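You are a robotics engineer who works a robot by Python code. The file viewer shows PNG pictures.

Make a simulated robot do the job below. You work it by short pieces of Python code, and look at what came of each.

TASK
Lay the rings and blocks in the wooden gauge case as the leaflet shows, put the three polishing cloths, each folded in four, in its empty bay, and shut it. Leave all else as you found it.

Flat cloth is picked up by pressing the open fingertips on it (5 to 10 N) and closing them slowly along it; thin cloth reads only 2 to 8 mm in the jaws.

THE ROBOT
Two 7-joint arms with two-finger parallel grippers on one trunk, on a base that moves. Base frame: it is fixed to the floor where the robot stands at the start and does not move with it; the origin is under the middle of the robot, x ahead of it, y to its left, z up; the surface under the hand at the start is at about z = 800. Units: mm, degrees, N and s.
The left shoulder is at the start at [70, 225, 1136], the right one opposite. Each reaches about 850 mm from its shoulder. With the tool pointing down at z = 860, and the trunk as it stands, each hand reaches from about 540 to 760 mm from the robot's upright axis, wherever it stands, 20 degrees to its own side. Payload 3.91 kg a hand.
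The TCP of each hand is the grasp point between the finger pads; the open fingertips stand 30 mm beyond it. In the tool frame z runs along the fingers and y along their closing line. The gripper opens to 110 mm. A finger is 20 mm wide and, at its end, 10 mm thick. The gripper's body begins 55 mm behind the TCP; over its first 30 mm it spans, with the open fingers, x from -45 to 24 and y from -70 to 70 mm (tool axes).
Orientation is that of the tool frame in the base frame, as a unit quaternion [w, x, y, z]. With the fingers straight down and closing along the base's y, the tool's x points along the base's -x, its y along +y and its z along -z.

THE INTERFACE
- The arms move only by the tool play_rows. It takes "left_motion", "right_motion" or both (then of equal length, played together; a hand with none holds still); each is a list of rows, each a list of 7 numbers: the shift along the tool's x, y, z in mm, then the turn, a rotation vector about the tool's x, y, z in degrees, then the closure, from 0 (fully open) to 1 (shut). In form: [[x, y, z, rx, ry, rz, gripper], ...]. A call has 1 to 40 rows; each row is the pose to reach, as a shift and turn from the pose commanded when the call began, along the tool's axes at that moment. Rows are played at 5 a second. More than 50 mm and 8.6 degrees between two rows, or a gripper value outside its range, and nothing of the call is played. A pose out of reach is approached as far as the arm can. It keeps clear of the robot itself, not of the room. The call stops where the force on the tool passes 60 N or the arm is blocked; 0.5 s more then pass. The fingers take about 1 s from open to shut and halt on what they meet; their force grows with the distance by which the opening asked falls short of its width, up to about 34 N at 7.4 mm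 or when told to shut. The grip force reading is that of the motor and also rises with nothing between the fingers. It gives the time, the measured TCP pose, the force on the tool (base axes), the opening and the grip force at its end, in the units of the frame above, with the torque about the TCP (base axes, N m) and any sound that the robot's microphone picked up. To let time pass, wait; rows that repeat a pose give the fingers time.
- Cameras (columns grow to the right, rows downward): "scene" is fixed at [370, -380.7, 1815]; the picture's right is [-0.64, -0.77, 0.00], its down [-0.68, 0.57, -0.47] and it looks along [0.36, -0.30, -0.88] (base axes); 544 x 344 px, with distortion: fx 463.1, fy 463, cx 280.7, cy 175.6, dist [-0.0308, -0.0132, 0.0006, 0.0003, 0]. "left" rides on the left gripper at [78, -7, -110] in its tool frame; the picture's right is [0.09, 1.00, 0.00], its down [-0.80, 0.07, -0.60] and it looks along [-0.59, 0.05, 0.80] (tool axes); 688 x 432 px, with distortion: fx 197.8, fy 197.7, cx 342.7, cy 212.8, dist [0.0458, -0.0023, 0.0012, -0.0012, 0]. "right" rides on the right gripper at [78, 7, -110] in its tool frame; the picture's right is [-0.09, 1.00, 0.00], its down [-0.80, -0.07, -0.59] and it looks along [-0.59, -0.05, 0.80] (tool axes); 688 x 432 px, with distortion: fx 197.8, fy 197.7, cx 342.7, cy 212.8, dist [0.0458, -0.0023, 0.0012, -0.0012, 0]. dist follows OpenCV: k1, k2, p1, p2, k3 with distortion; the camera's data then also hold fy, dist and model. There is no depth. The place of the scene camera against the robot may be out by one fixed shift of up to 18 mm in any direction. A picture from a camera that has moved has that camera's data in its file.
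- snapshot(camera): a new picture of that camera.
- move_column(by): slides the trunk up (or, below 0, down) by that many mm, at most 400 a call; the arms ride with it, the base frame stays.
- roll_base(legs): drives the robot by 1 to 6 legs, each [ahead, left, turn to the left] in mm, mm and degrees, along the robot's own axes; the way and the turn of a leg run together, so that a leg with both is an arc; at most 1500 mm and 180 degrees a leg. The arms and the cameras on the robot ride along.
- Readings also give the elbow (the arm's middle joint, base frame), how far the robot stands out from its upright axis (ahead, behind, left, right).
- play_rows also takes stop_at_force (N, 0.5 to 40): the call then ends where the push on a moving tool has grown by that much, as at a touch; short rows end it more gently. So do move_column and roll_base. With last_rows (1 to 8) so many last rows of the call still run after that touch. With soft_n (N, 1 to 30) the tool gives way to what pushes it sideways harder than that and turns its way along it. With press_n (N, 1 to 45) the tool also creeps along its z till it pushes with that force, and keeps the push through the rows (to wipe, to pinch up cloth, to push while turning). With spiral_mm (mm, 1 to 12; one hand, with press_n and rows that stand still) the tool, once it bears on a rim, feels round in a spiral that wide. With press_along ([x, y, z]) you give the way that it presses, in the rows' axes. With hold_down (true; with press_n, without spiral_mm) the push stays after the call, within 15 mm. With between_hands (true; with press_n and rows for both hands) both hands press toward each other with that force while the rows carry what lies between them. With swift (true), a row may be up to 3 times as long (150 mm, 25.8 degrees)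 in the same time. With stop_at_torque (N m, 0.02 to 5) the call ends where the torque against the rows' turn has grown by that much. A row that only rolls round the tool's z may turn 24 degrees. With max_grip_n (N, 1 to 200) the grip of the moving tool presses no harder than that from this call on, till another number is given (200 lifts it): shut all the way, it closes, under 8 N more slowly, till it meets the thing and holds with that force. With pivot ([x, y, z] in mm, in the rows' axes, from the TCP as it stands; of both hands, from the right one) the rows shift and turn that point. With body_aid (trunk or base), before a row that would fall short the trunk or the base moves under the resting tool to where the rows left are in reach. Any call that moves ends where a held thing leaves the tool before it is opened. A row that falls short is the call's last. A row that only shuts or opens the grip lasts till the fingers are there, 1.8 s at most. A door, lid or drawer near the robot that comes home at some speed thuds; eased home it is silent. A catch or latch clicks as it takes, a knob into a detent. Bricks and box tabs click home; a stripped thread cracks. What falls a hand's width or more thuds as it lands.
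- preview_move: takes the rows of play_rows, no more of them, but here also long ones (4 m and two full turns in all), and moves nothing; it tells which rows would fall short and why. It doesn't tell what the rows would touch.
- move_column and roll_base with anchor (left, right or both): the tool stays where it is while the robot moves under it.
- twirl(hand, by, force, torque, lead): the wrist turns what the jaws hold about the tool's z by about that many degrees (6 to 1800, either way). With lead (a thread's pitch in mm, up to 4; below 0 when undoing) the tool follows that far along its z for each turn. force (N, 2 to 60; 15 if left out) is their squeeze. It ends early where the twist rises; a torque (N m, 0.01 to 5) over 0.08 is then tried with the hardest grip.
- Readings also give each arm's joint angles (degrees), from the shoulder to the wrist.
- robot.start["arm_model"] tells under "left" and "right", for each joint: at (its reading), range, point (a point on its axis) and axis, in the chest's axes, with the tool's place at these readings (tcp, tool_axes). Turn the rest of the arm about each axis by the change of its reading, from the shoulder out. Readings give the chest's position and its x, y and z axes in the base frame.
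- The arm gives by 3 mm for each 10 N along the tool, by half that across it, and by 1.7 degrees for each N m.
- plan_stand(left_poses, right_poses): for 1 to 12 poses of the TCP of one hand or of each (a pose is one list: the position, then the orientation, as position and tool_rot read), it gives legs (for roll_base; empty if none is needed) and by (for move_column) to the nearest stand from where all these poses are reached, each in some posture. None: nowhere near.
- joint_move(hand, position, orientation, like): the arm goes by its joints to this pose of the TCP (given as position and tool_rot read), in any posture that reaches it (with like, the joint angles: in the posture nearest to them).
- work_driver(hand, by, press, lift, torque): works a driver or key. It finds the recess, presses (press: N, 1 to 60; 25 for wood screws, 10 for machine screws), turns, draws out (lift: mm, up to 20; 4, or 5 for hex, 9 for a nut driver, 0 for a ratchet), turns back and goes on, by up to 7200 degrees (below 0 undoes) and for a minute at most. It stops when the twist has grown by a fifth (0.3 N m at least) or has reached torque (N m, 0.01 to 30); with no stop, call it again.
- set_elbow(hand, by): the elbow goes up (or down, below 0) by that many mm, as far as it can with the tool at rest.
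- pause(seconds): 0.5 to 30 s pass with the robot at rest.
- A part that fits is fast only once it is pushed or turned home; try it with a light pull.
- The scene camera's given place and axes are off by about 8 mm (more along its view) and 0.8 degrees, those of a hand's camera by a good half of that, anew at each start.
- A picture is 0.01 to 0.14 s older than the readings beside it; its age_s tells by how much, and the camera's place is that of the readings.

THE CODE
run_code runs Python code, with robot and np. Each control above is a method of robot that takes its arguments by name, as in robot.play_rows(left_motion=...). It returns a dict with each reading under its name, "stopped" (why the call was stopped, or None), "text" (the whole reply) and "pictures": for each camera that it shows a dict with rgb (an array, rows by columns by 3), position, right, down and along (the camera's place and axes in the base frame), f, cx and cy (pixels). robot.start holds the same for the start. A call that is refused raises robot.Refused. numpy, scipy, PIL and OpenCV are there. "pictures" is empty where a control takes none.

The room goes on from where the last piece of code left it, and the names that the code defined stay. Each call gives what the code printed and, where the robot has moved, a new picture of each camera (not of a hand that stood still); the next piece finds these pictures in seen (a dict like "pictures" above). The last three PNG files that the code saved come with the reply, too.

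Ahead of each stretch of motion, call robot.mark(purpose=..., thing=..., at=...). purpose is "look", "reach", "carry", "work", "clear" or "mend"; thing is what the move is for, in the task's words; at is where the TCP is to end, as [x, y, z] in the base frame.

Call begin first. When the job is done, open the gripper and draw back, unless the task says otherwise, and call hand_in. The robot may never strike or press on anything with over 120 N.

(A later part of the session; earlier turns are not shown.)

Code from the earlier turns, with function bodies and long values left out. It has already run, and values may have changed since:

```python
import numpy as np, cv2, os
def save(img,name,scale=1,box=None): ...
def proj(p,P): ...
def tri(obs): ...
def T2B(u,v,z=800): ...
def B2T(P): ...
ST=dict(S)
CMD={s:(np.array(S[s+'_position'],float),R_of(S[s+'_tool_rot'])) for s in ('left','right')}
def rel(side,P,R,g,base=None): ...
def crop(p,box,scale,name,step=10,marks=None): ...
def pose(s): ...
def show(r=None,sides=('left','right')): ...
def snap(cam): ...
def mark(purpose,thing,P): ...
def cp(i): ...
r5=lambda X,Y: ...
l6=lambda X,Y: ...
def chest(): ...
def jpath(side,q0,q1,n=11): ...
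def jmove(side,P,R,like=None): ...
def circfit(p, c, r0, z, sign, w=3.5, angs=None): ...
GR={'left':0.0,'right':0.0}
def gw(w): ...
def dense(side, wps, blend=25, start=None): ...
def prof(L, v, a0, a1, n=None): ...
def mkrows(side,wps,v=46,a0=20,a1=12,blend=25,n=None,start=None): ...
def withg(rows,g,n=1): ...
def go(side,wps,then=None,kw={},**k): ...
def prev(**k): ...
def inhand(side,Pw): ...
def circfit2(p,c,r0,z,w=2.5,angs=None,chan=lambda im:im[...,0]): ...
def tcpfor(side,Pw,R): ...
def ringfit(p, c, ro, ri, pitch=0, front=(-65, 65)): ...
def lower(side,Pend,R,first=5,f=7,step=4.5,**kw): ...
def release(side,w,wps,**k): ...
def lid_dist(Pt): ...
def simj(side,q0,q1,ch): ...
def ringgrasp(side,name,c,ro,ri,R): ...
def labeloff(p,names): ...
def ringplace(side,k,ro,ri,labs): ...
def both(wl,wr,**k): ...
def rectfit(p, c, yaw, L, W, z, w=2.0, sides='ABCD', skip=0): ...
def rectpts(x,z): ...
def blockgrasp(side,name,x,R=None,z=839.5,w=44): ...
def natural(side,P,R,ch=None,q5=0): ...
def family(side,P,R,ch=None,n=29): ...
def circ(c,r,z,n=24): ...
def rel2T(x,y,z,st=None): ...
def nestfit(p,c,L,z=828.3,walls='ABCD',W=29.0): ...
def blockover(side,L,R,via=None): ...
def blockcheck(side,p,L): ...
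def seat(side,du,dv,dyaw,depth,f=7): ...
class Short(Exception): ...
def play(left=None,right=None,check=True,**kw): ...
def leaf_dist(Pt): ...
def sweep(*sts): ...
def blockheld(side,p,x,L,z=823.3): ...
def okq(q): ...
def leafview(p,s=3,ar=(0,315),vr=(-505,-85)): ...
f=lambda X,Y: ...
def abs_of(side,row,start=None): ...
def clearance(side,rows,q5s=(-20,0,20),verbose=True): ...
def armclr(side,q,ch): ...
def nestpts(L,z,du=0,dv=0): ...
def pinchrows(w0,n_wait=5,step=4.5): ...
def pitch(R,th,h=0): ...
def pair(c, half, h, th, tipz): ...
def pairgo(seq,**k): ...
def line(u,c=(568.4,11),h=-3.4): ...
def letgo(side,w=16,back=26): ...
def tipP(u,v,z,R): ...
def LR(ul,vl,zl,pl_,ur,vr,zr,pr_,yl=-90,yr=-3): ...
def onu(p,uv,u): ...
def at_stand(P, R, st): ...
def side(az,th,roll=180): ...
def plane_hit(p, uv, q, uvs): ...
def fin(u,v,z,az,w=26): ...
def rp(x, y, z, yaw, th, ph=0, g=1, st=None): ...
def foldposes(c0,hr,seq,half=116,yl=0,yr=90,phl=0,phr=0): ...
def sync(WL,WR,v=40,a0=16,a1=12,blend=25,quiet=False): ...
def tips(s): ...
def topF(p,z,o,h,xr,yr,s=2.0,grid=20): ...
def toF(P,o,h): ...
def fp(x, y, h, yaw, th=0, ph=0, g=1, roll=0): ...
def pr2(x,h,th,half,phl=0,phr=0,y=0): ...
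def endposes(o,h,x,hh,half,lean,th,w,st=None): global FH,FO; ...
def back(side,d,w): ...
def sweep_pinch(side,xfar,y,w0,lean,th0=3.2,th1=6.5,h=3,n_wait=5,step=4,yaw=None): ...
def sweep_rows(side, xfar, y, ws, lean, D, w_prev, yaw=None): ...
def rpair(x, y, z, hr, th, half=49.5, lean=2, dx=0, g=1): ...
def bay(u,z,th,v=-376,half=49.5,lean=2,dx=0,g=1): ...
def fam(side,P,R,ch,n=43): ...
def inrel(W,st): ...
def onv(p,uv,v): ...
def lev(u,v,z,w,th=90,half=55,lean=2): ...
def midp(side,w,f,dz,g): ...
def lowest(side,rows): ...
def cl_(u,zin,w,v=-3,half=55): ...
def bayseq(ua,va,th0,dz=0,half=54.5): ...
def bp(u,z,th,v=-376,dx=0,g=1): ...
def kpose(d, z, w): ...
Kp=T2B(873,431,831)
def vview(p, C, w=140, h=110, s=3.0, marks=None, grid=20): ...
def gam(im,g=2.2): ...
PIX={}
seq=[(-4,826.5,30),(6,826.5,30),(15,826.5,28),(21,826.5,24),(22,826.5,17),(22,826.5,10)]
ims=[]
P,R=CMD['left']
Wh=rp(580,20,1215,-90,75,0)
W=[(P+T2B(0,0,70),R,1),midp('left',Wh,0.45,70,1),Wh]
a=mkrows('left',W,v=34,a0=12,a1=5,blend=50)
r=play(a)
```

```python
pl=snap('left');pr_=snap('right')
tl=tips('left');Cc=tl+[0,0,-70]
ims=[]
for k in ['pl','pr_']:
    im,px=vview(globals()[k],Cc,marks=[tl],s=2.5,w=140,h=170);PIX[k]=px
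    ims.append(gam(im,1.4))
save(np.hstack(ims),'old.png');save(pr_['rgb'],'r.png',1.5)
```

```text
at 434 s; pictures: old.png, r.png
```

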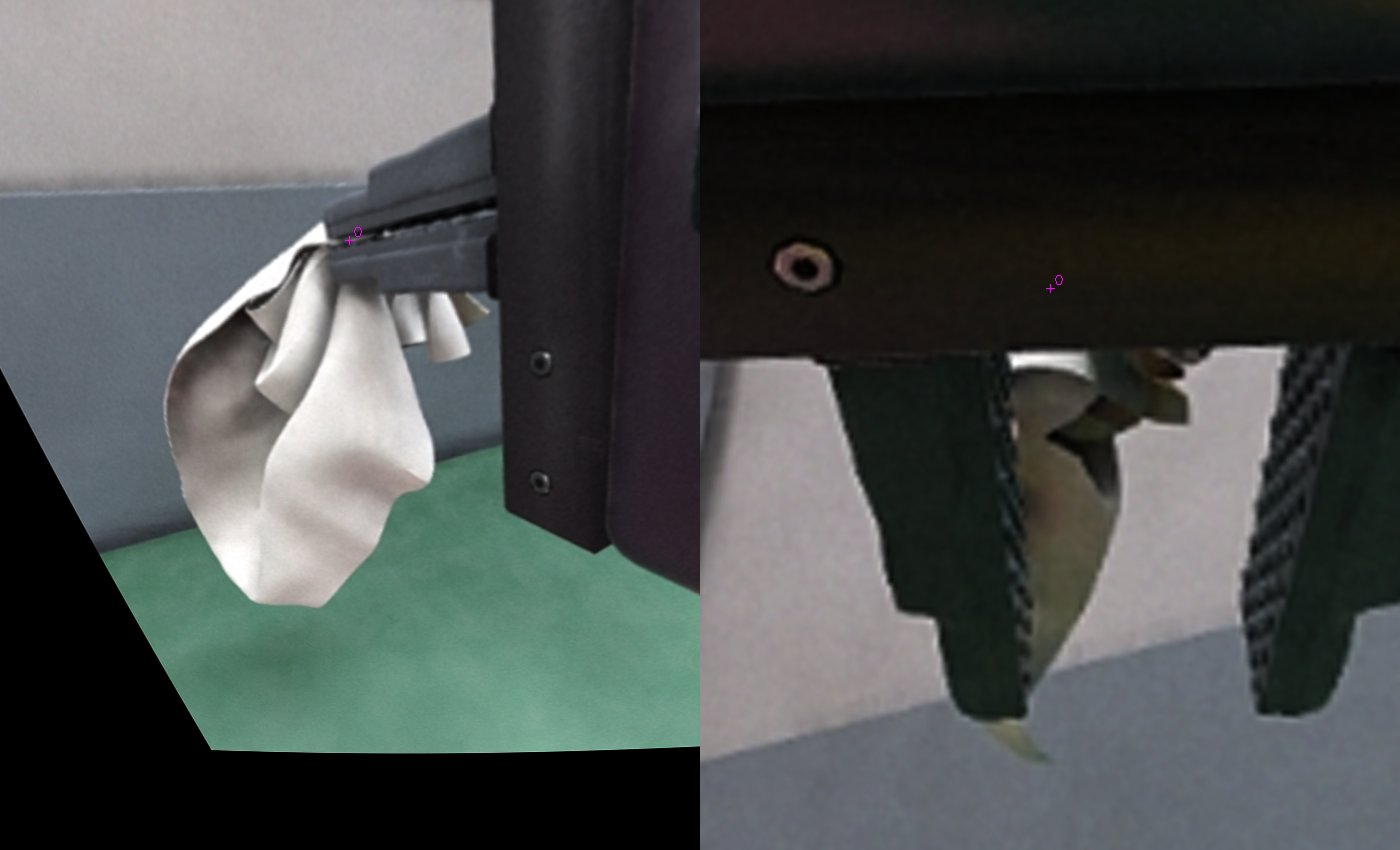

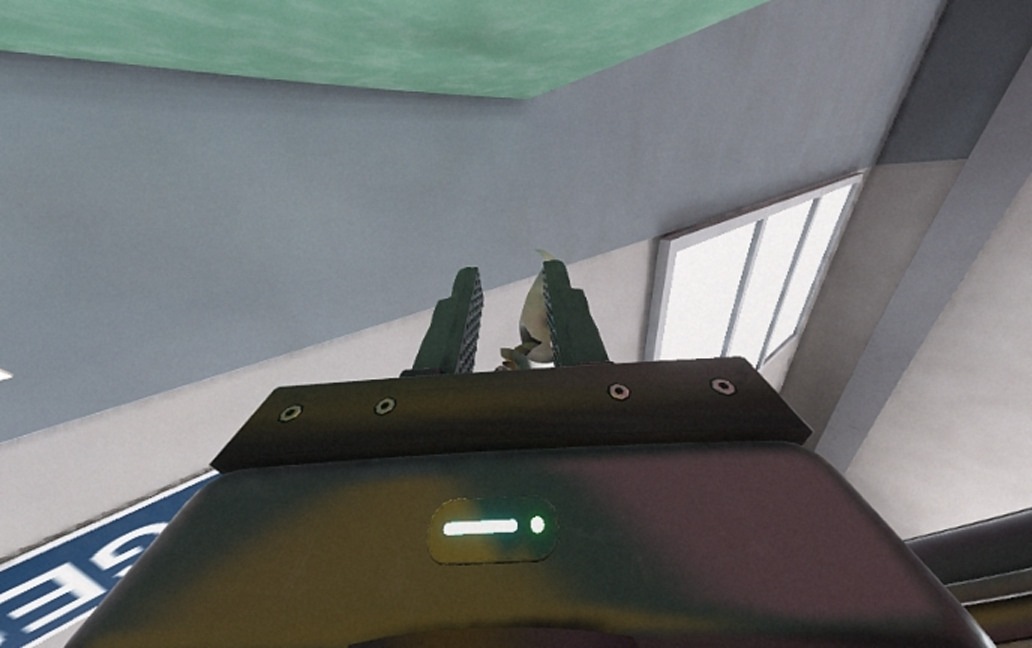

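```python
for name,l in [('A',(320,605)),('B',(255,600)),('C',(433,475))]:
    X,e=tri([(pl,PIX['pl'](*l)),(pr_,PIX['pr_'](1048-700,762))]);print(name,B2T(X),e)
crop(pl,(140,60,360,250),5,'l.png')
crop(pr_,(320,150,400,260),9,'r.png')
print(B2T(pl['position']),B2T(pr_['position']),B2T(tl))
```

```text
A [ 838.2  369.  1019. ] [0.7, 0.7]
B [ 859.4  395.5 1023.1] [7.5, 7.5]
C [ 833.4  326.3 1048.8] [47.7, 47.7]
[ 677.8  419.1 1246.5] [553.2 140.3 931.8] [ 823.   356.7 1215.6]
at 434 s; pictures: l.png, r.png
```

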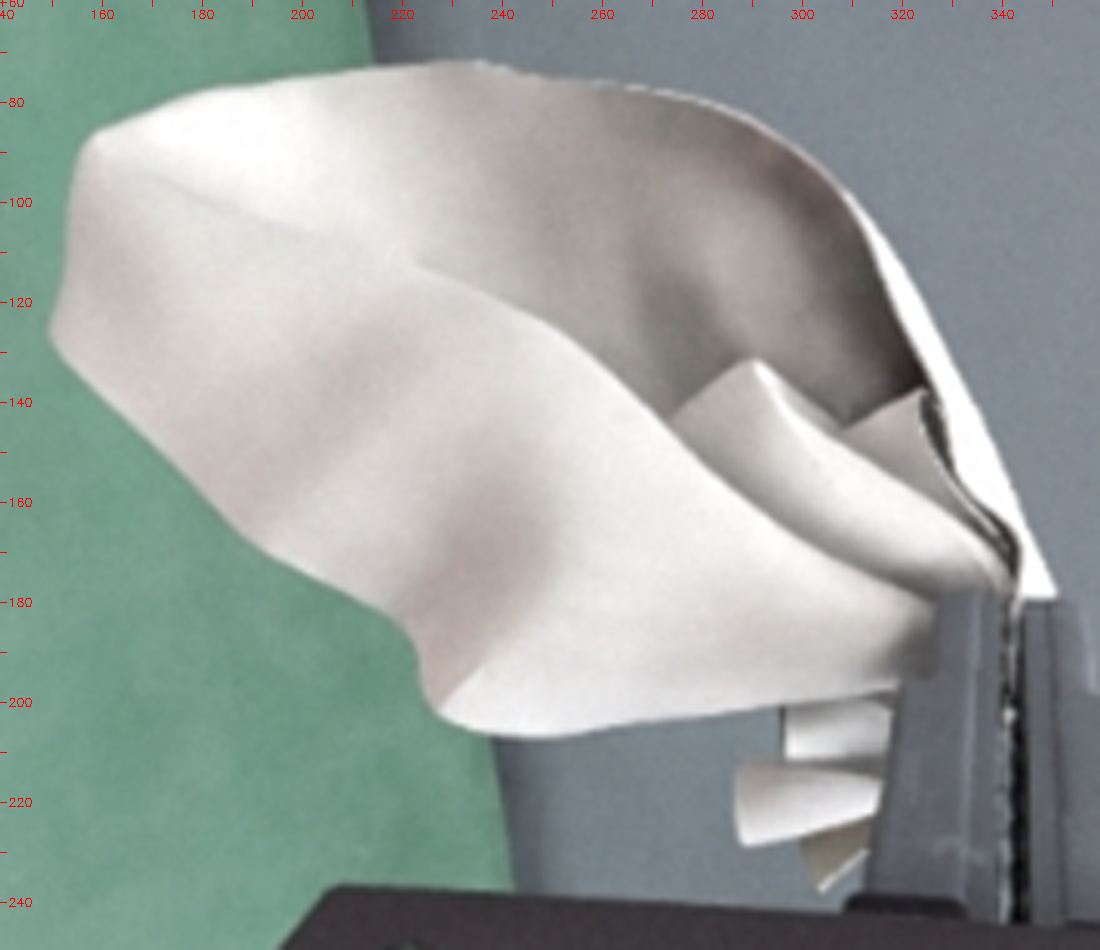

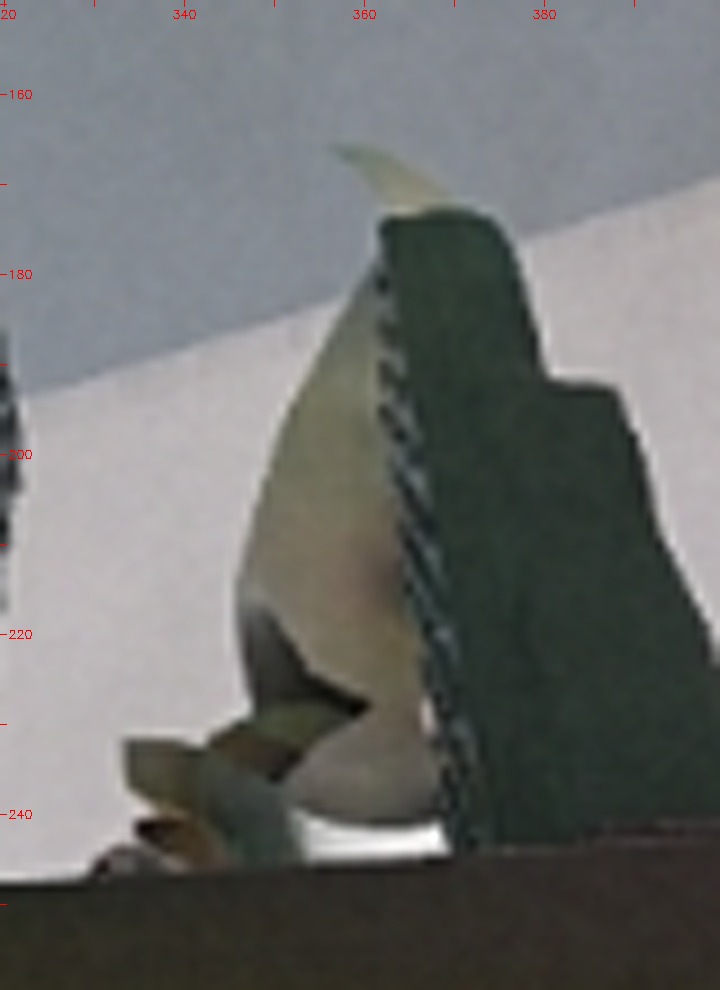

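```python
A=T2B(838.2,369,1019)
az=40;R=side(az,82,0);f=T2B(np.cos(np.radians(az)),np.sin(np.radians(az)),0)
Tp=A-75*f+[0,0,22]
W=[(Tp-30*R[:,2],R,gw(64))]
b=mkrows('right',W,v=36,a1=8)
mark('mend','white polishing cloth',A)
r=play(None,b)
show(r,['right'])
pl=snap('left');pr_=snap('right')
ims=[]
for k in ['pl','pr_']:
    im,px=vview(globals()[k],A+[0,0,40],marks=[A],s=4,w=87,h=90);PIX[k]=px
    ims.append(gam(im,1.6 if k=='pl' else 0.9))
save(np.hstack(ims),'old.png')
```

```text
t 436.2 stopped None stand [247.6 271.2   6.5] chest z 1339.8
  | right joints allow a turn about the tool's z of: [130.0, -240.0]
  right T [ 758.1  302.5 1045.1] yaw 39.9 z [0.76, 0.635, -0.138] w 65.1 gf 0.0 F [-0.3  0.2  1.9] q [58, 45, -112, 111, 46, -24, 54]
at 436 s; pictures: scene, right, old.png
```

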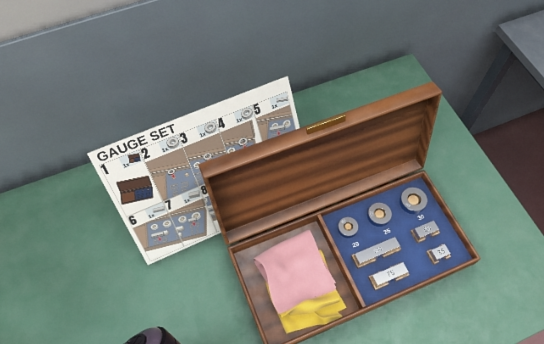

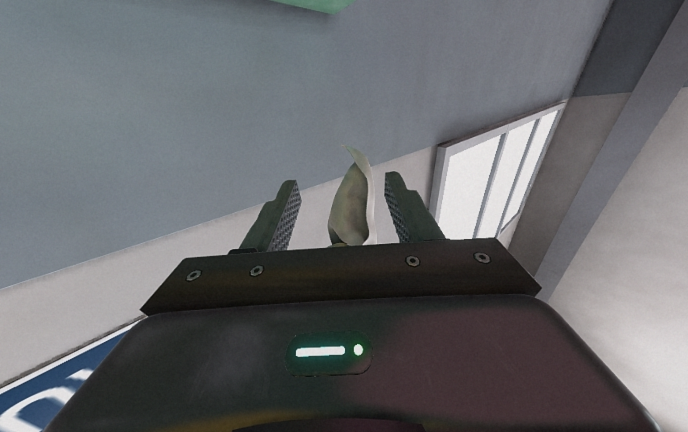

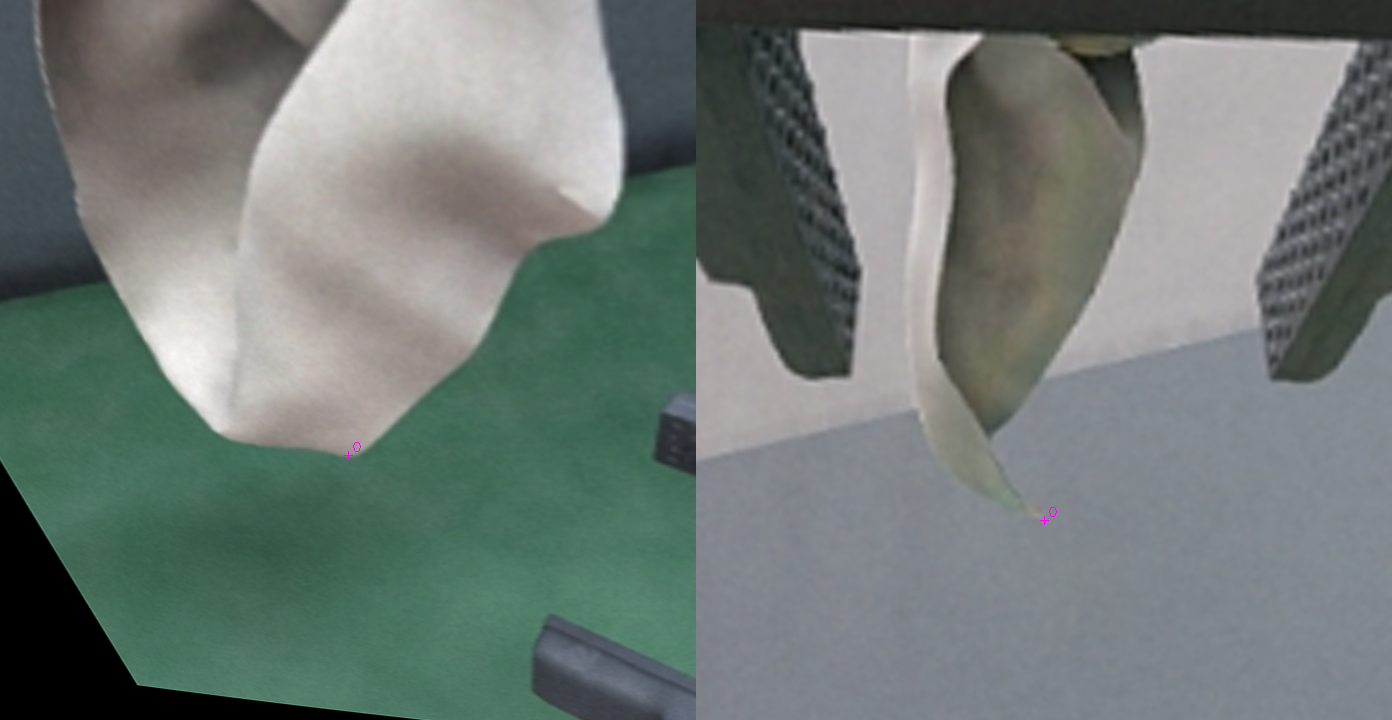

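```python
pL,pR=PIX['pl'],PIX['pr_']
near=[pR(x-696,y) for x,y in [(1044,520),(1020,495),(990,435),(965,395),(940,360),(938,300),(950,200),(948,90),(975,40)]]
far=[pR(x-696,y) for x,y in [(1044,520),(1020,512),(965,485),(925,435),(915,390),(908,300),(910,100)]]
A,e=tri([(pl,pL(353,457)),(pr_,pR(1044-696,520))]);print('A',B2T(A),e)
E1=[plane_hit(pl,pL(*l),pr_,near) for l in [(390,428),(430,390),(470,355),(525,255),(605,220)]]
E2=[plane_hit(pl,pL(*l),pr_,far) for l in [(290,447),(225,435),(165,375)]]
for X in E1: print('near',B2T(X),round(np.linalg.norm(X-A)))
for X in E2: print('far',B2T(X),round(np.linalg.norm(X-A)))
e1=E1[1]-A;e1/=np.linalg.norm(e1);e2=E2[1]-A;e2/=np.linalg.norm(e2)
print(np.degrees(np.arccos(e1@e2)),np.round(B2T(e1*100)),np.round(B2T(e2*100)),np.round(B2T(np.cross(e1,e2)*100)))
```

```text
A [ 837.2  368.  1018.9] [0.2, 0.2]
near [ 802.8  370.5 1075.3] 66
near [ 797.5  364.4 1091.9] 83
near [ 791.3  359.7 1107.3] 100
near [ 794.3  350.  1127.2] 118
near [ 790.9  337.9 1134.8] 128
far [ 841.3  384.7 1025.2] 18
far [ 844.   401.5 1033.7] 37
far [ 869.4  412.9 1034. ] 57
77.13014138568875 [-48.  -4.  88.] [18. 90. 40.] [-81.  35. -42.]
at 436 s; pictures: none, as the robot has not moved
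```

```python
def Rfrom(z,y):
    z=np.array(z,float);z/=np.linalg.norm(z);y=np.array(y,float);y=y-(y@z)*z;y/=np.linalg.norm(y);return np.c_[np.cross(y,z),y,z]
R0=side(58,98,0)
n=T2B(0.83,-0.42,0.36);n*=np.sign(n@R0[:,1])
RG=Rfrom(R0[:,2],n)
print(np.round(B2T(RG.T*100)))
for nm,X in [('A',A)]+[('n',A+e1*d) for d in (15,30,60)]+[('f',X) for X in E2]:
    print(nm,np.round((X-A)@RG))
TG=A+RG@np.array([-13,0,21.])
print(B2T(TG))
def tp(T,R,w): return (T-30*R[:,2],R,gw(w))
W=[tp(TG-52*RG[:,2],RG,44),tp(TG-28*RG[:,2],RG,40)]
b=mkrows('right',W,v=30,a1=8)
prev(right=b+[rel('right',*tp(TG,RG,40))]);print(len(b))
```

```text
[[ 36.  -7. -93.]
 [-77.  54. -35.]
 [ 52.  84.  14.]]
A [0. 0. 0.]
n [-15.   1.  -2.]
n [-30.   1.  -5.]
n [-59.   2. -10.]
f [-6.  4. 17.]
f [-14.   8.  34.]
f [-6. -6. 57.]
[ 843.5  386.6 1033.9]
every row is in reach
9
at 436 s; pictures: scene
```

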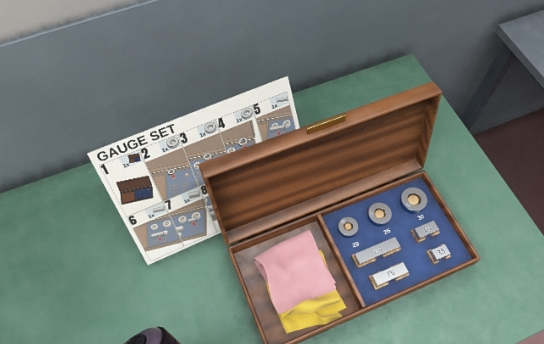

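```python
TG=A+RG@np.array([-13,3,21.])
W=[tp(TG-52*RG[:,2],RG,46),tp(TG-28*RG[:,2],RG,42),tp(TG,RG,34)]
b=mkrows('right',W,v=32,a1=7,blend=18)
r=play(None,b)
show(r,['right'])
pl=snap('left');pr_=snap('right')
ims=[]
for k in ['pl','pr_']:
    im,px=vview(globals()[k],A+[0,0,20],marks=[A],s=6,w=58,h=60);PIX[k]=px
    ims.append(gam(im,1.3 if k=='pl' else 0.9))
save(np.hstack(ims),'old.png')
```

```text
t 438.9 stopped None stand [247.6 271.2   6.5] chest z 1340.3
  | right joints allow a turn about the tool's z of: [200.0, -240.0]
  right T [ 825.8  362.8 1028.6] yaw 55.2 z [0.522, 0.841, 0.14] w 33.3 gf 0.1 F [-0.   0.8  2.4] q [58, 28, -113, 76, 50, 8, 52]
at 439 s; pictures: scene, right, old.png
```

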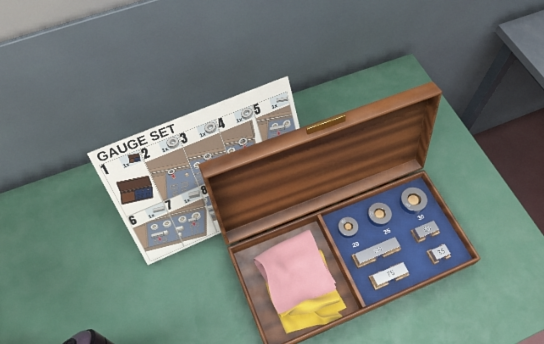

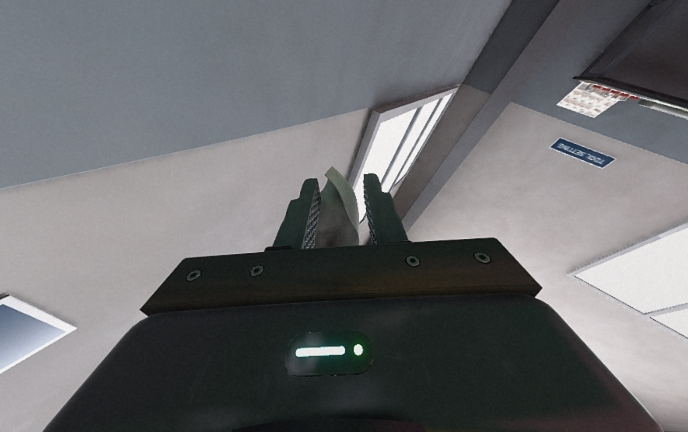

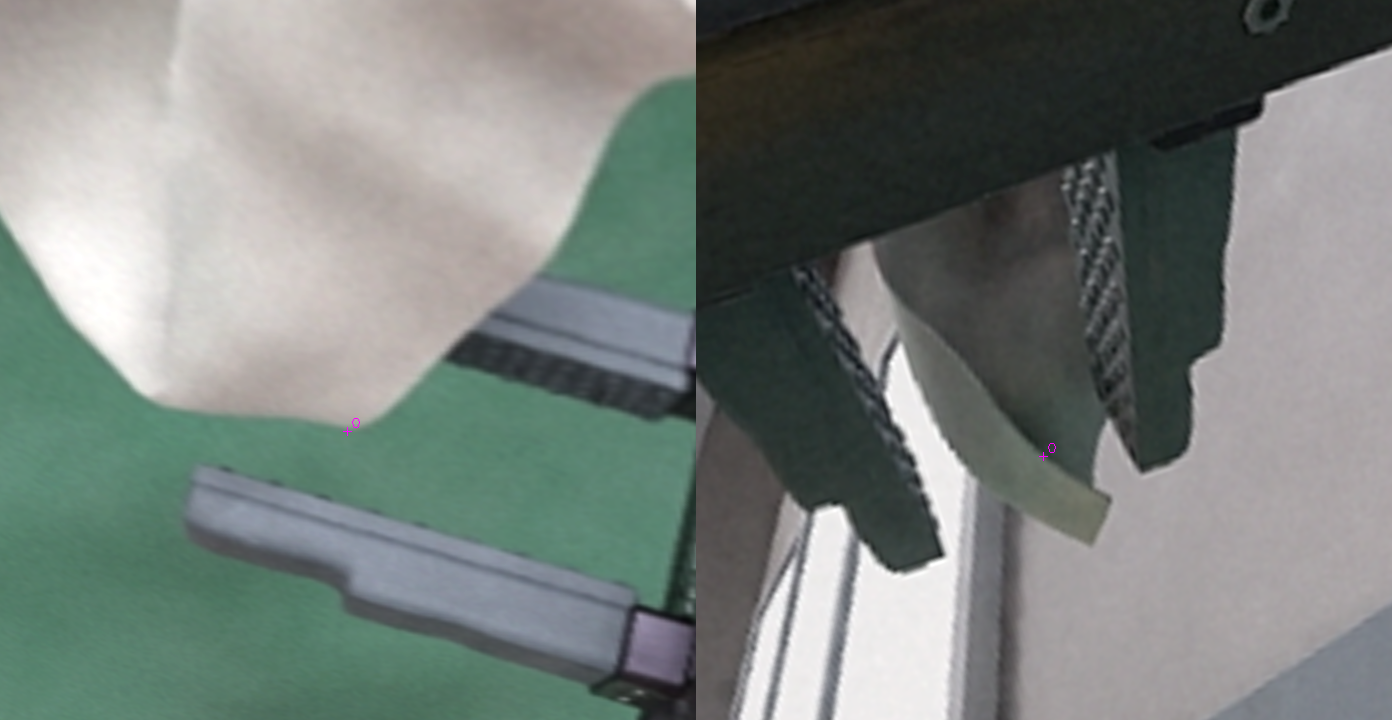

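```python
pL,pR=PIX['pl'],PIX['pr_']
Pn,Rn=pose('right');Tn=Pn+30*Rn[:,2]
for ln,l in [('A',(365,426)),('B',(160,403))]:
    for rn,q in [('v1',(1112,498)),('v2',(1092,545)),('m',(1044,456)),('k',(1095,485))]:
        X,e=tri([(pl,pL(*l)),(pr_,pR(q[0]-696,q[1]))]);print(ln,rn,B2T(X),e,np.round((X-Tn)@Rn))
crop(pr_,(290,150,400,255),9,'r.png',marks=proj(pr_,[A]+E1+E2))
print(B2T(pr_['position']))
```

```text
A v1 [ 844.5  362.  1009.4] [0.6, 0.6] [ 25.  -8. -24.]
A v2 [ 844.7  363.5 1005. ] [2.6, 2.6] [ 29.  -6. -23.]
A m [ 836.9  365.5 1018.1] [1.1, 1.1] [ 14.  -4. -23.]
A k [ 842.6  362.8 1011.8] [0.3, 0.3] [ 22.  -7. -24.]
B v1 [ 855.4  392.8 1025.8] [8.1, 8.1] [11. -6. 10.]
B v2 [ 855.9  395.4 1020.6] [4.0, 4.0] [16. -3. 12.]
B m [ 845.3  395.8 1036.2] [5.5, 5.5] [-2.  0.  9.]
B k [ 852.8  393.5 1028.7] [7.6, 7.6] [ 8. -4. 10.]
[791.3 269.  937.7]
at 439 s; pictures: r.png
```

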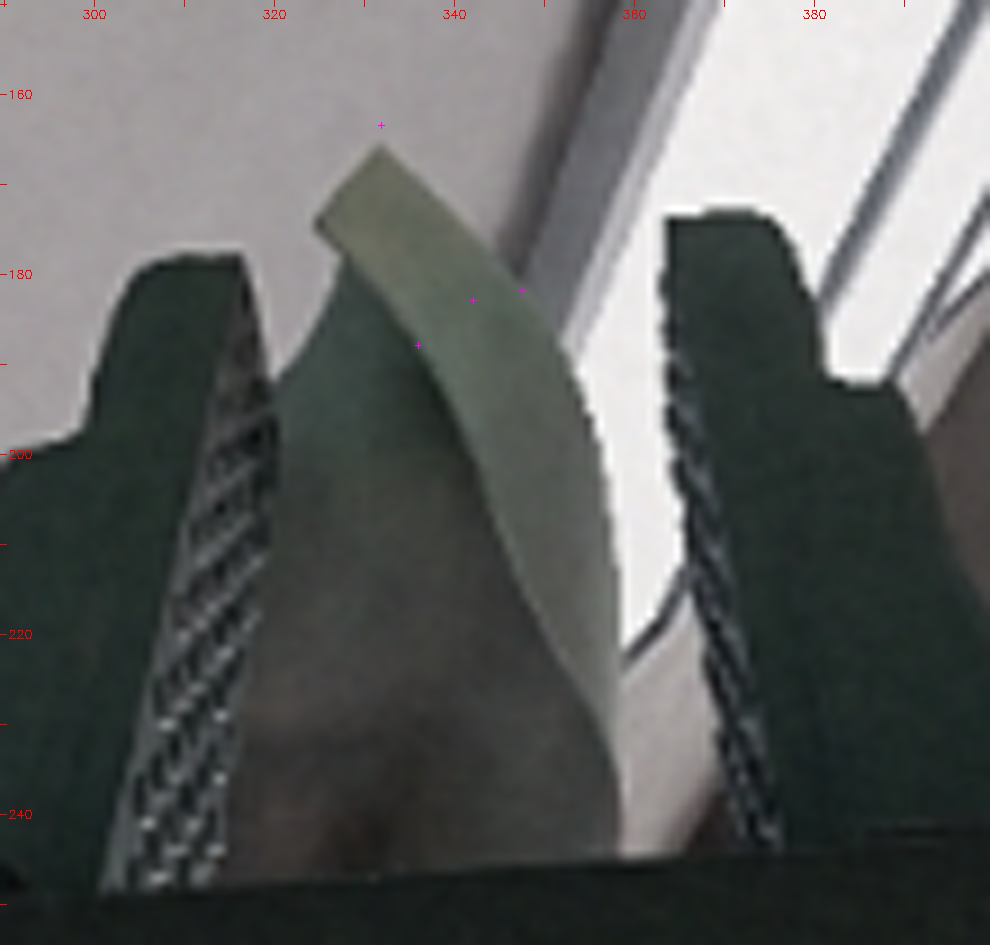

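```python
b=[[4,-2,-1,0,0,0,gw(30)],[8,-4,-2,0,0,0,gw(22)],[9,-4.5,-2,0,0,0,gw(12)],[9,-4.5,-2,0,0,0,1],[9,-4.5,-2,0,0,0,1]]
r=play(None,b)
show(r,['right'])
pl=snap('left');pr_=snap('right')
ims=[]
for k in ['pl','pr_']:
    im,px=vview(globals()[k],A+[0,0,20],marks=[A],s=6,w=58,h=60);PIX[k]=px
    ims.append(gam(im,1.3 if k=='pl' else 0.9))
save(np.hstack(ims),'old.png')
```

```text
t 440.2 stopped None stand [247.7 271.2   6.5] chest z 1340.3
  | right joints allow a turn about the tool's z of: [200.0, -240.0]
  right T [ 831.3  358.  1021.5] yaw 55.2 z [0.523, 0.841, 0.139] w 1.5 gf 33.4 F [1.3 1.9 2. ] q [58, 28, -113, 73, 50, 9, 54]
at 440 s; pictures: scene, right, old.png
```

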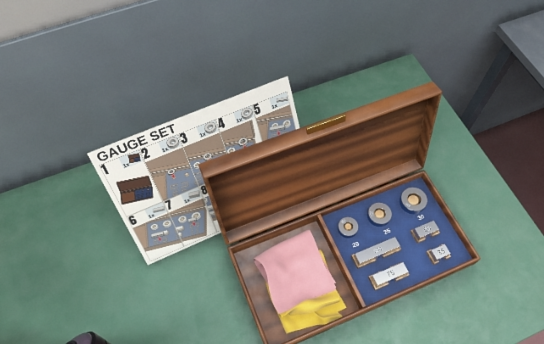

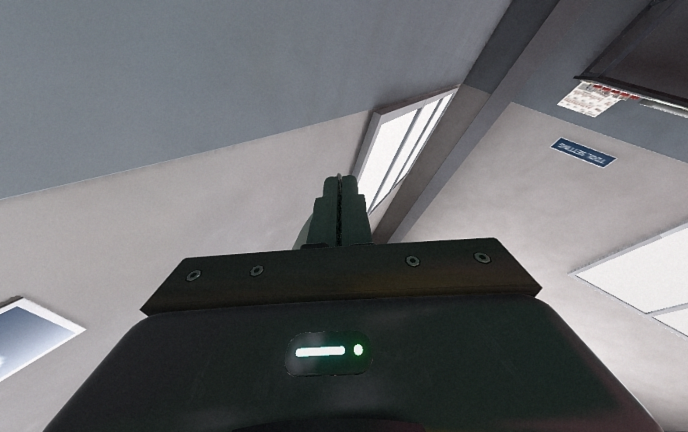

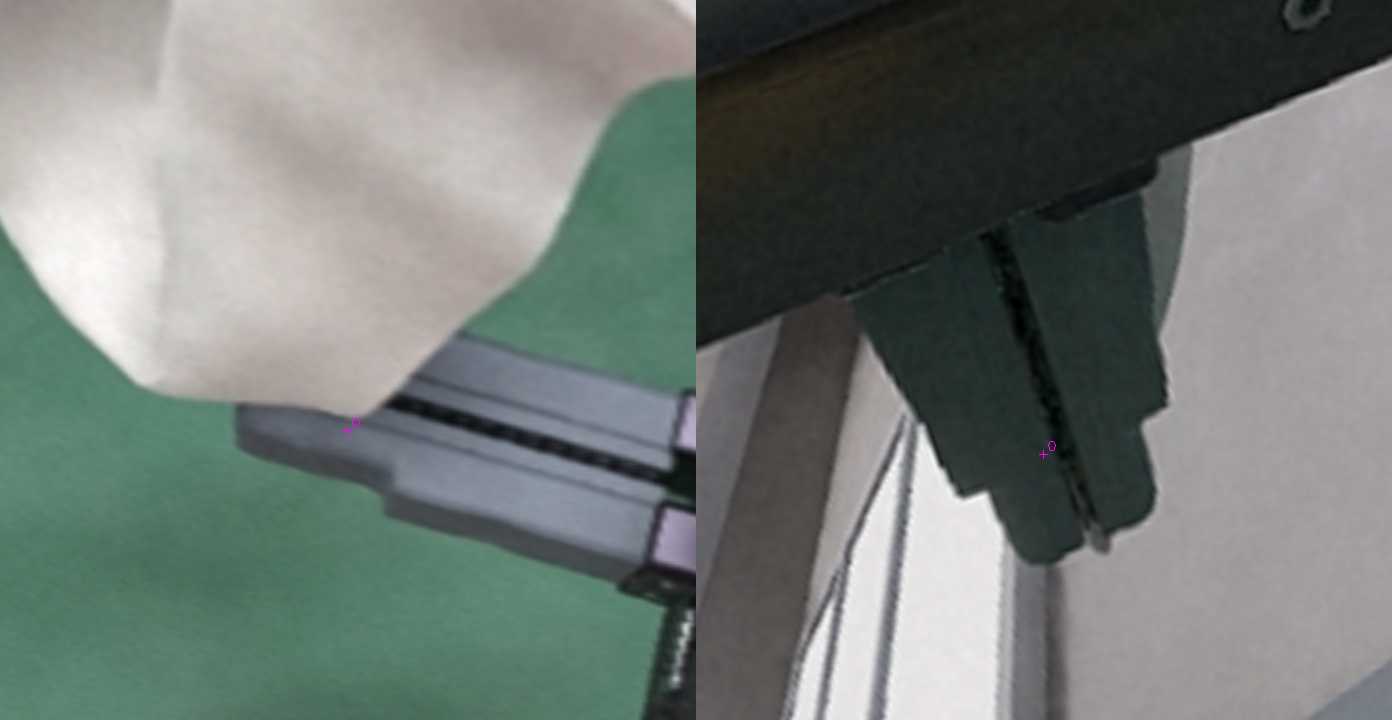

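```python
WRh=rp(580,-55,1215,90,72,0)
WLh=rp(580,100,1195,-90,72,0)
mR=midp('right',WRh,0.5,0,1);mR=(mR[0]+T2B(8,-22,-8),mR[1],1)
mL=midp('left',WLh,0.5,0,1)
a,b=sync([mL,WLh],[mR,WRh],v=40,a0=14,a1=10,blend=40)
prev(left=a,right=b)
VL=rp(430,110,1010,-42,84,-42,g=gw(40))
print(fam('left',VL[0],VL[1],chest()))
print(fam('right',WRh[0],WRh[1],chest()))
print(np.round(ST['left_joint angles']),np.round(ST['right_joint angles']))
```

```text
rows 15 tips apart 124..193 end 156
every row is in reach
[[-29, -3, 19, 117, -60, 0, 2], [-30, 1, 16, 117, -56, 2, 3], [-31, 4, 14, 118, -52, 4, 5], [-32, 8, 11, 118, -48, 5, 7], [-33, 11, 9, 119, -44, 6, 8], [-33, 15, 7, 119, -40, 7, 10], [-34, 18, 5, 119, -36, 8, 12], [-34, 22, 2, 120, -32, 9, 13], [-34, 25, 0, 120, -28, 10, 15], [-34, 29, -2, 120, -24, 11, 17], [-34, 32, -4, 120, -20, 11, 19], [-33, 36, -7, 120, -16, 12, 21], [-33, 39, -9, 120, -12, 12, 22], [-32, 42, -12, 120, -8, 12, 24], [-31, 46, -15, 121, -4, 13, 26], [-30, 49, -18, 121, 0, 13, 28], [-28, 52, -22, 121, 4, 13, 30], [-25, 55, -26, 120, 8, 12, 31], [-23, 58, -31, 120, 12, 12, 33], [-19, 61, -36, 120, 16, 12, 35], [-14, 63, -43, 120, 20, 11, 37], [-8, 66, -50, 120, 24, 11, 39], [-1, 68, -59, 120, 28, 10, 40], [7, 69, -69, 120, 32, 9, 42], [17, 70, -81, 119, 36, 8, 44], [28, 70, -93, 119, 40, 7, 46], [38, 70, -105, 119, 44, 6, 47], [48, 68, -116, 118, 48, 5, 49], [56, 66, -126, 118, 52, 4, 51], [62, 64, -135, 117, 56, 2, 52]]
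[[62, 29, -59, 119, -76, -84, 49], [62, 30, -59, 120, -72, -84, 45], [61, 31, -59, 120, -68, -84, 42], [61, 32, -60, 121, -64, -84, 38], [61, 33, -60, 121, -60, -84, 35], [61, 34, -61, 121, -56, -84, 32], [61, 34, -61, 122, -52, -84, 28], [60, 35, -62, 122, -48, -84, 25], [60, 36, -63, 122, -44, -84, 22], [60, 36, -63, 123, -40, -84, 19], [60, 37, -64, 123, -36, -83, 15], [60, 37, -65, 123, -32, -83, 12], [60, 38, -66, 124, -28, -83, 9], [60, 38, -67, 124, -24, -83, 6], [60, 39, -68, 124, -20, -83, 3], [61, 39, -69, 124, -16, -83, 0], [61, 39, -70, 124, -12, -83, -3], [61, 40, -71, 124, -8, -83, -6], [61, 40, -73, 124, -4, -83, -9], [62, 40, -74, 124, 0, -83, -12], [62, 40, -75, 124, 4, -83, -16], [62, 40, -76, 124, 8, -83, -19], [63, 40, -77, 124, 12, -83, -22], [63, 40, -79, 124, 16, -83, -25], [63, 39, -80, 124, 20, -83, -28], [64, 39, -81, 124, 24, -83, -31], [64, 39, -82, 124, 28, -83, -34], [65, 38, -83, 123, 32, -83, -37], [65, 38, -84, 123, 36, -83, -40], [65, 37, -85, 123, 40, -84, -44], [66, 37, -86, 122, 44, -84, -47], [66, 36, -87, 122, 48, -84, -50], [66, 36, -88, 122, 52, -84, -53], [67, 35, -89, 121, 56, -84, -57], [67, 34, -90, 121, 60, -84, -60], [67, 33, -91, 121, 64, -84, -63], [67, 32, -91, 120, 68, -84, -67], [68, 32, -92, 120, 72, -84, -70], [68, 31, -93, 119, 76, -84, -74], [121, 16, -118, 119, -76, -53, 106], [127, 12, -123, 120, -72, -50, 110], [132, 8, -128, 120, -68, -47, 113], [136, 3, -132, 121, -64, -44, 117], [140, -1, -136, 121, -60, -41, 120], [21, -3, -46, 119, 76, -53, -131]]
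[  21.   -6.  -50.  116.   75.  -47. -128.] [  58.   28. -113.   73.   50.    9.   54.]
at 440 s; pictures: scene
```

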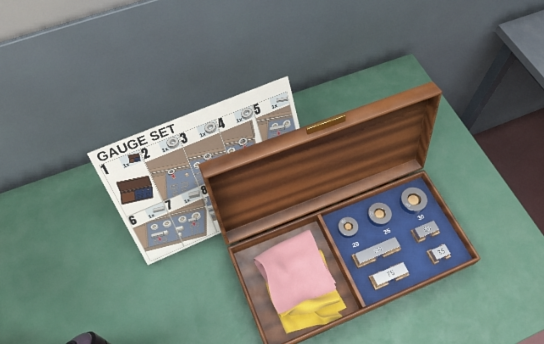

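```python
mark('mend','white polishing cloth',WRh[0])
r=play(a,b)
show(r)
pl=snap('left');pr_=snap('right')
Cc=(tips('left')+tips('right'))/2+[0,0,-50]
ims=[]
for k in ['pl','pr_']:
    im,px=vview(globals()[k],Cc,marks=None,s=2.5,w=140,h=160);PIX[k]=px
    ims.append(gam(im,1.4))
save(np.hstack(ims),'old.png')
```

```text
t 444.4 stopped None stand [247.6 271.2   6.5] chest z 1340.0
  | left joints allow a turn about the tool's z of: [290.0, -30.0]
  | right joints allow a turn about the tool's z of: [250.0, -230.0]
  left T [ 784.6  433.1 1204.4] yaw -83.5 z [0.947, 0.106, -0.303] w 2.1 gf 34.0 F [-4.4  1.1  0.7] q [12, 2, -38, 125, 60, -54, -122]
  right T [ 801.8  280.1 1223.5] yaw 96.5 z [0.946, 0.109, -0.306] w 1.5 gf 34.2 F [-0.3  1.5  0.4] q [60, 33, -61, 122, -56, -85, 32]
at 444 s; pictures: scene, right, left, old.png
```

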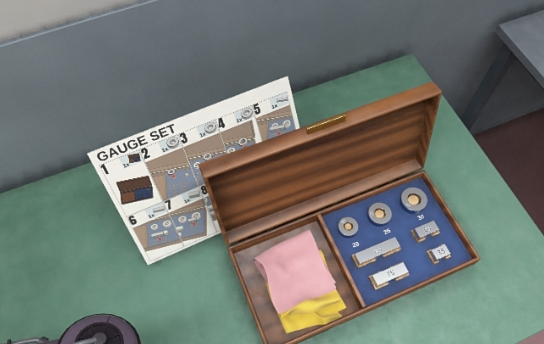

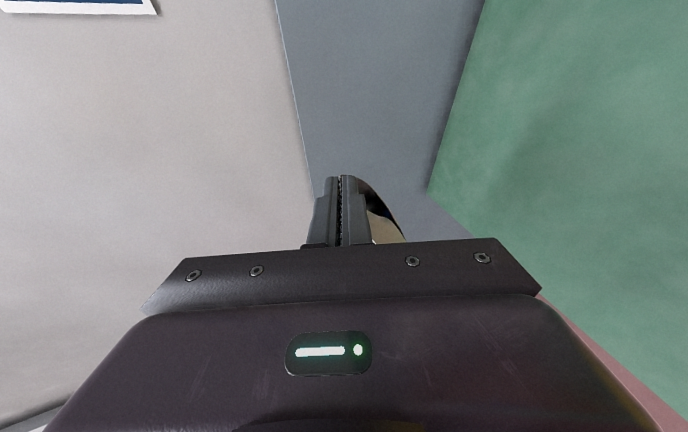

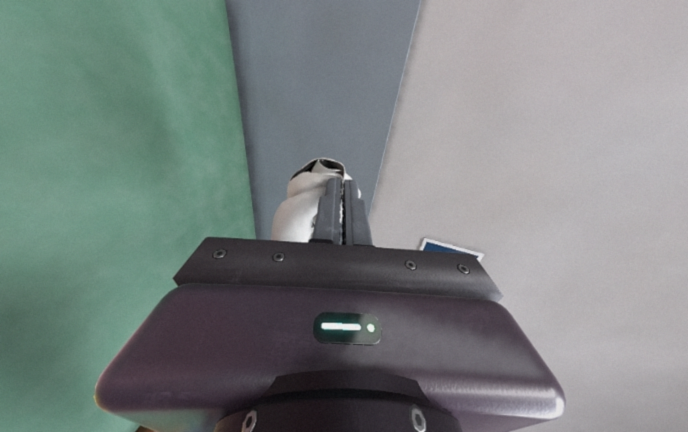

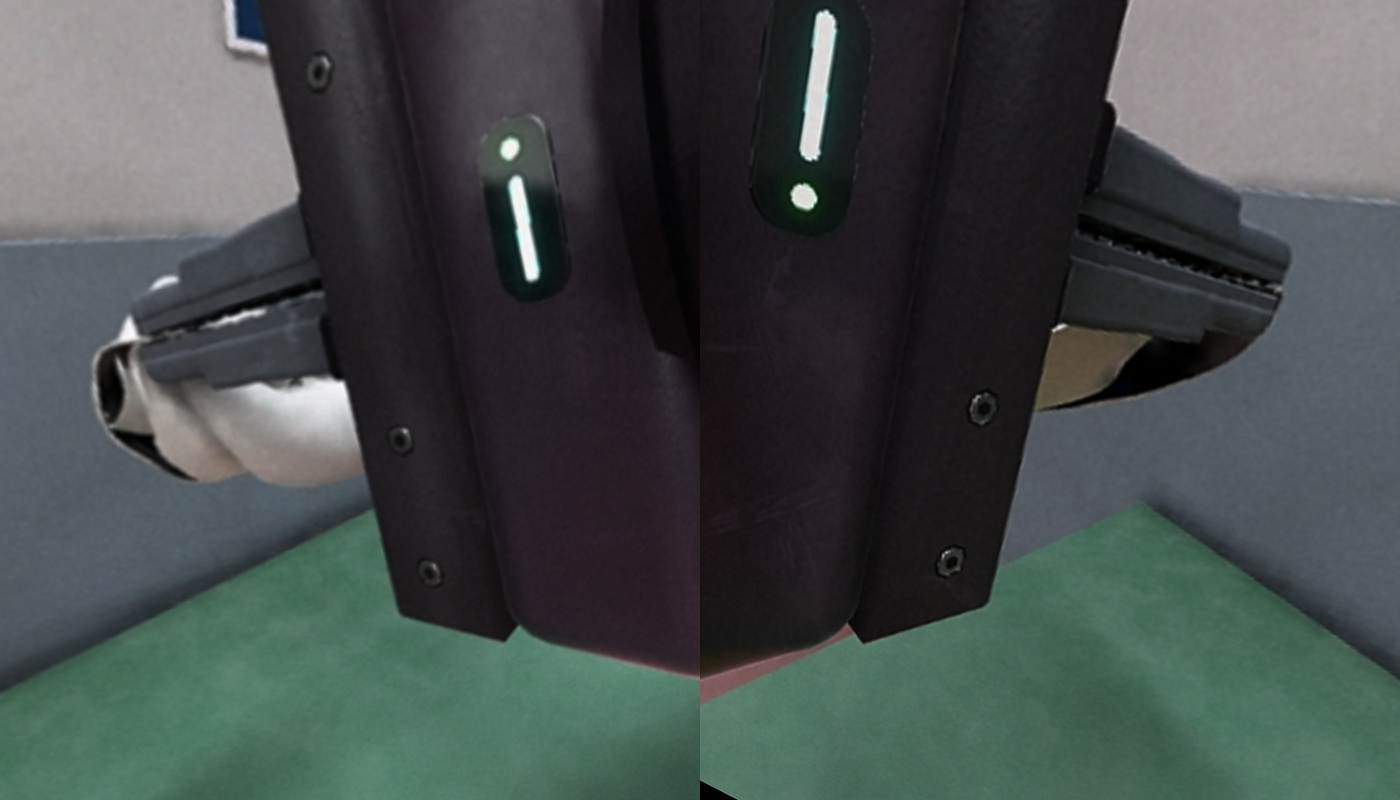

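```python
VL=rp(435,110,1020,-46,84,-46,g=gw(40))
P,R=CMD['left']
g0=GR['left'];GR['left']=gw(40)
a=[[0,0,0,0,0,0,gw(40)]]+mkrows('left',[(P-55*R[:,2]+T2B(0,25,0),R,gw(40)),VL],v=44,a0=16,a1=10,blend=35)
GR['left']=g0
mark('mend','white polishing cloth',VL[0])
r=play(a)
show(r,['left'])
pl=snap('left');pr_=snap('right')
Cc=tips('right')+[0,0,-220]
ims=[]
for k in ['pl','pr_']:
    im,px=vview(globals()[k],Cc,marks=None,s=2,w=170,h=240);PIX[k]=px
    ims.append(gam(im,1.4))
save(np.hstack(ims),'old.png')
```

```text
t 449.3 stopped None stand [247.7 271.2   6.5] chest z 1340.6
  | left joints allow a turn about the tool's z of: [210.0, -50.0]
  left T [ 642.7  449.2 1023. ] yaw -39.3 z [0.769, -0.63, -0.106] w 39.9 gf 0.0 F [0.1 2.9 0.1] q [-24, -6, 24, 116, -70, -2, 3]
at 450 s; pictures: scene, left, old.png
```

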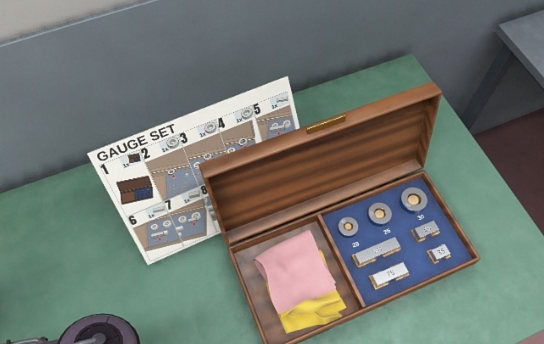

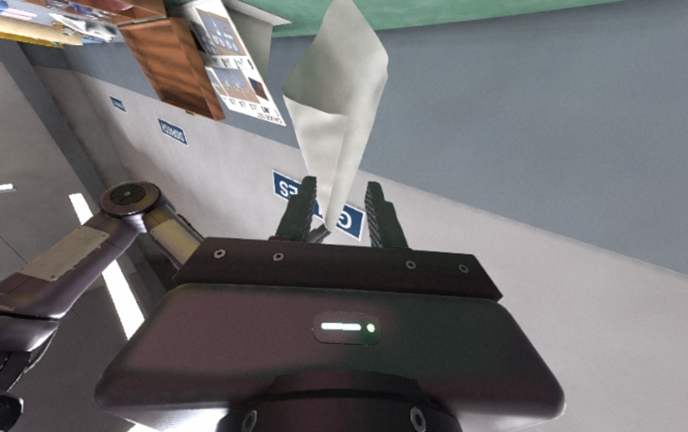

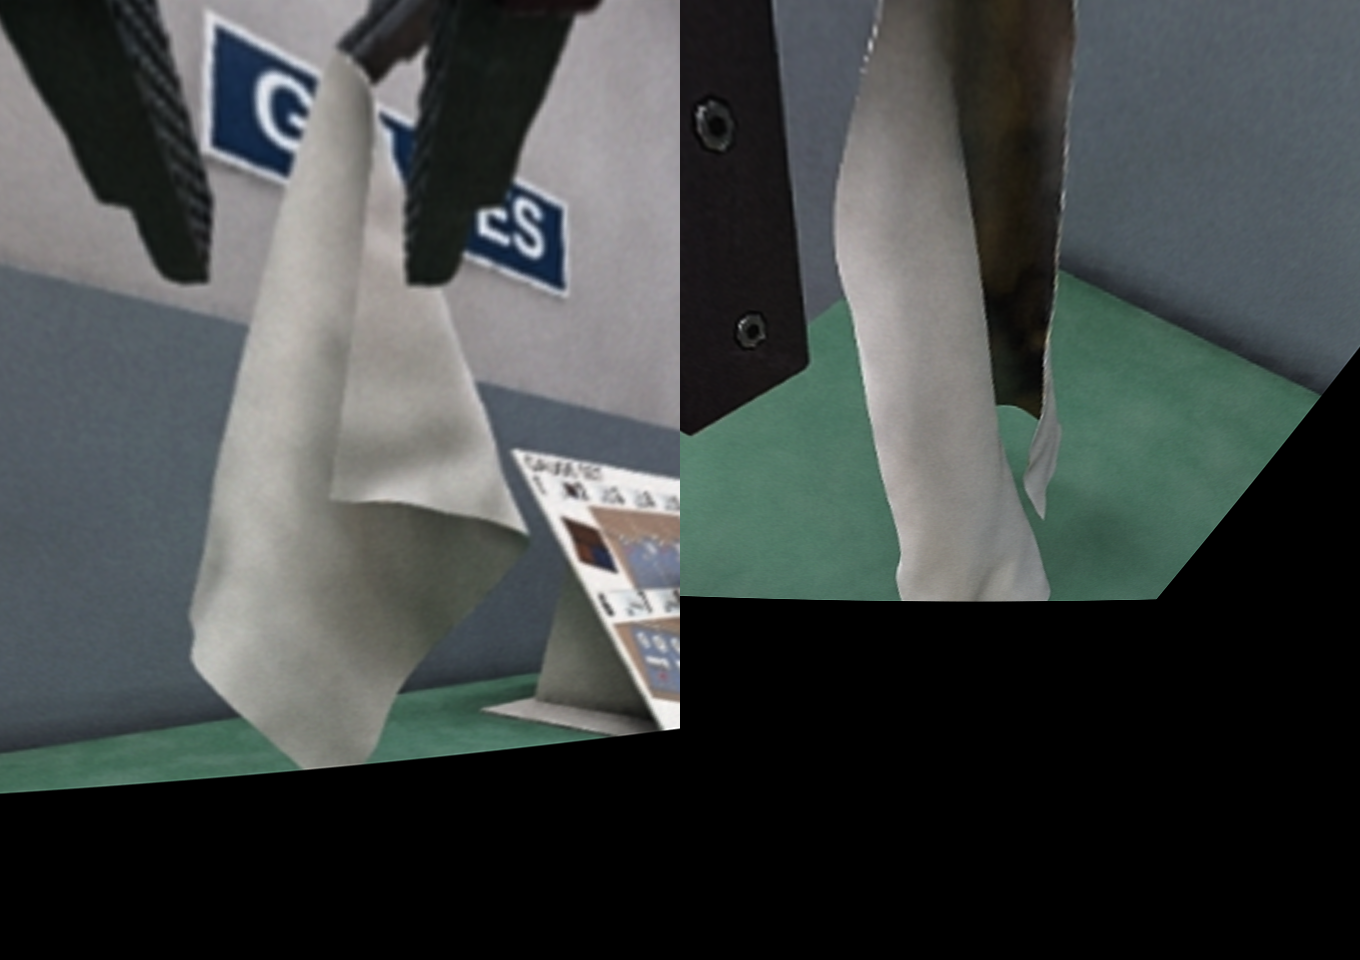

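```python
import time
ims=[]
for i in range(3):
    pl=snap('left');pr_=snap('right')
    im,px=vview(pl,Cc,s=1.5,w=130,h=240);im2,px2=vview(pr_,Cc,s=1.5,w=130,h=140)
    ims.append(np.vstack([gam(im,1.4)[:620],im2]));time.sleep(0.3)
save(np.hstack(ims),'old.png')
```

```text
at 455 s; pictures: old.png
```

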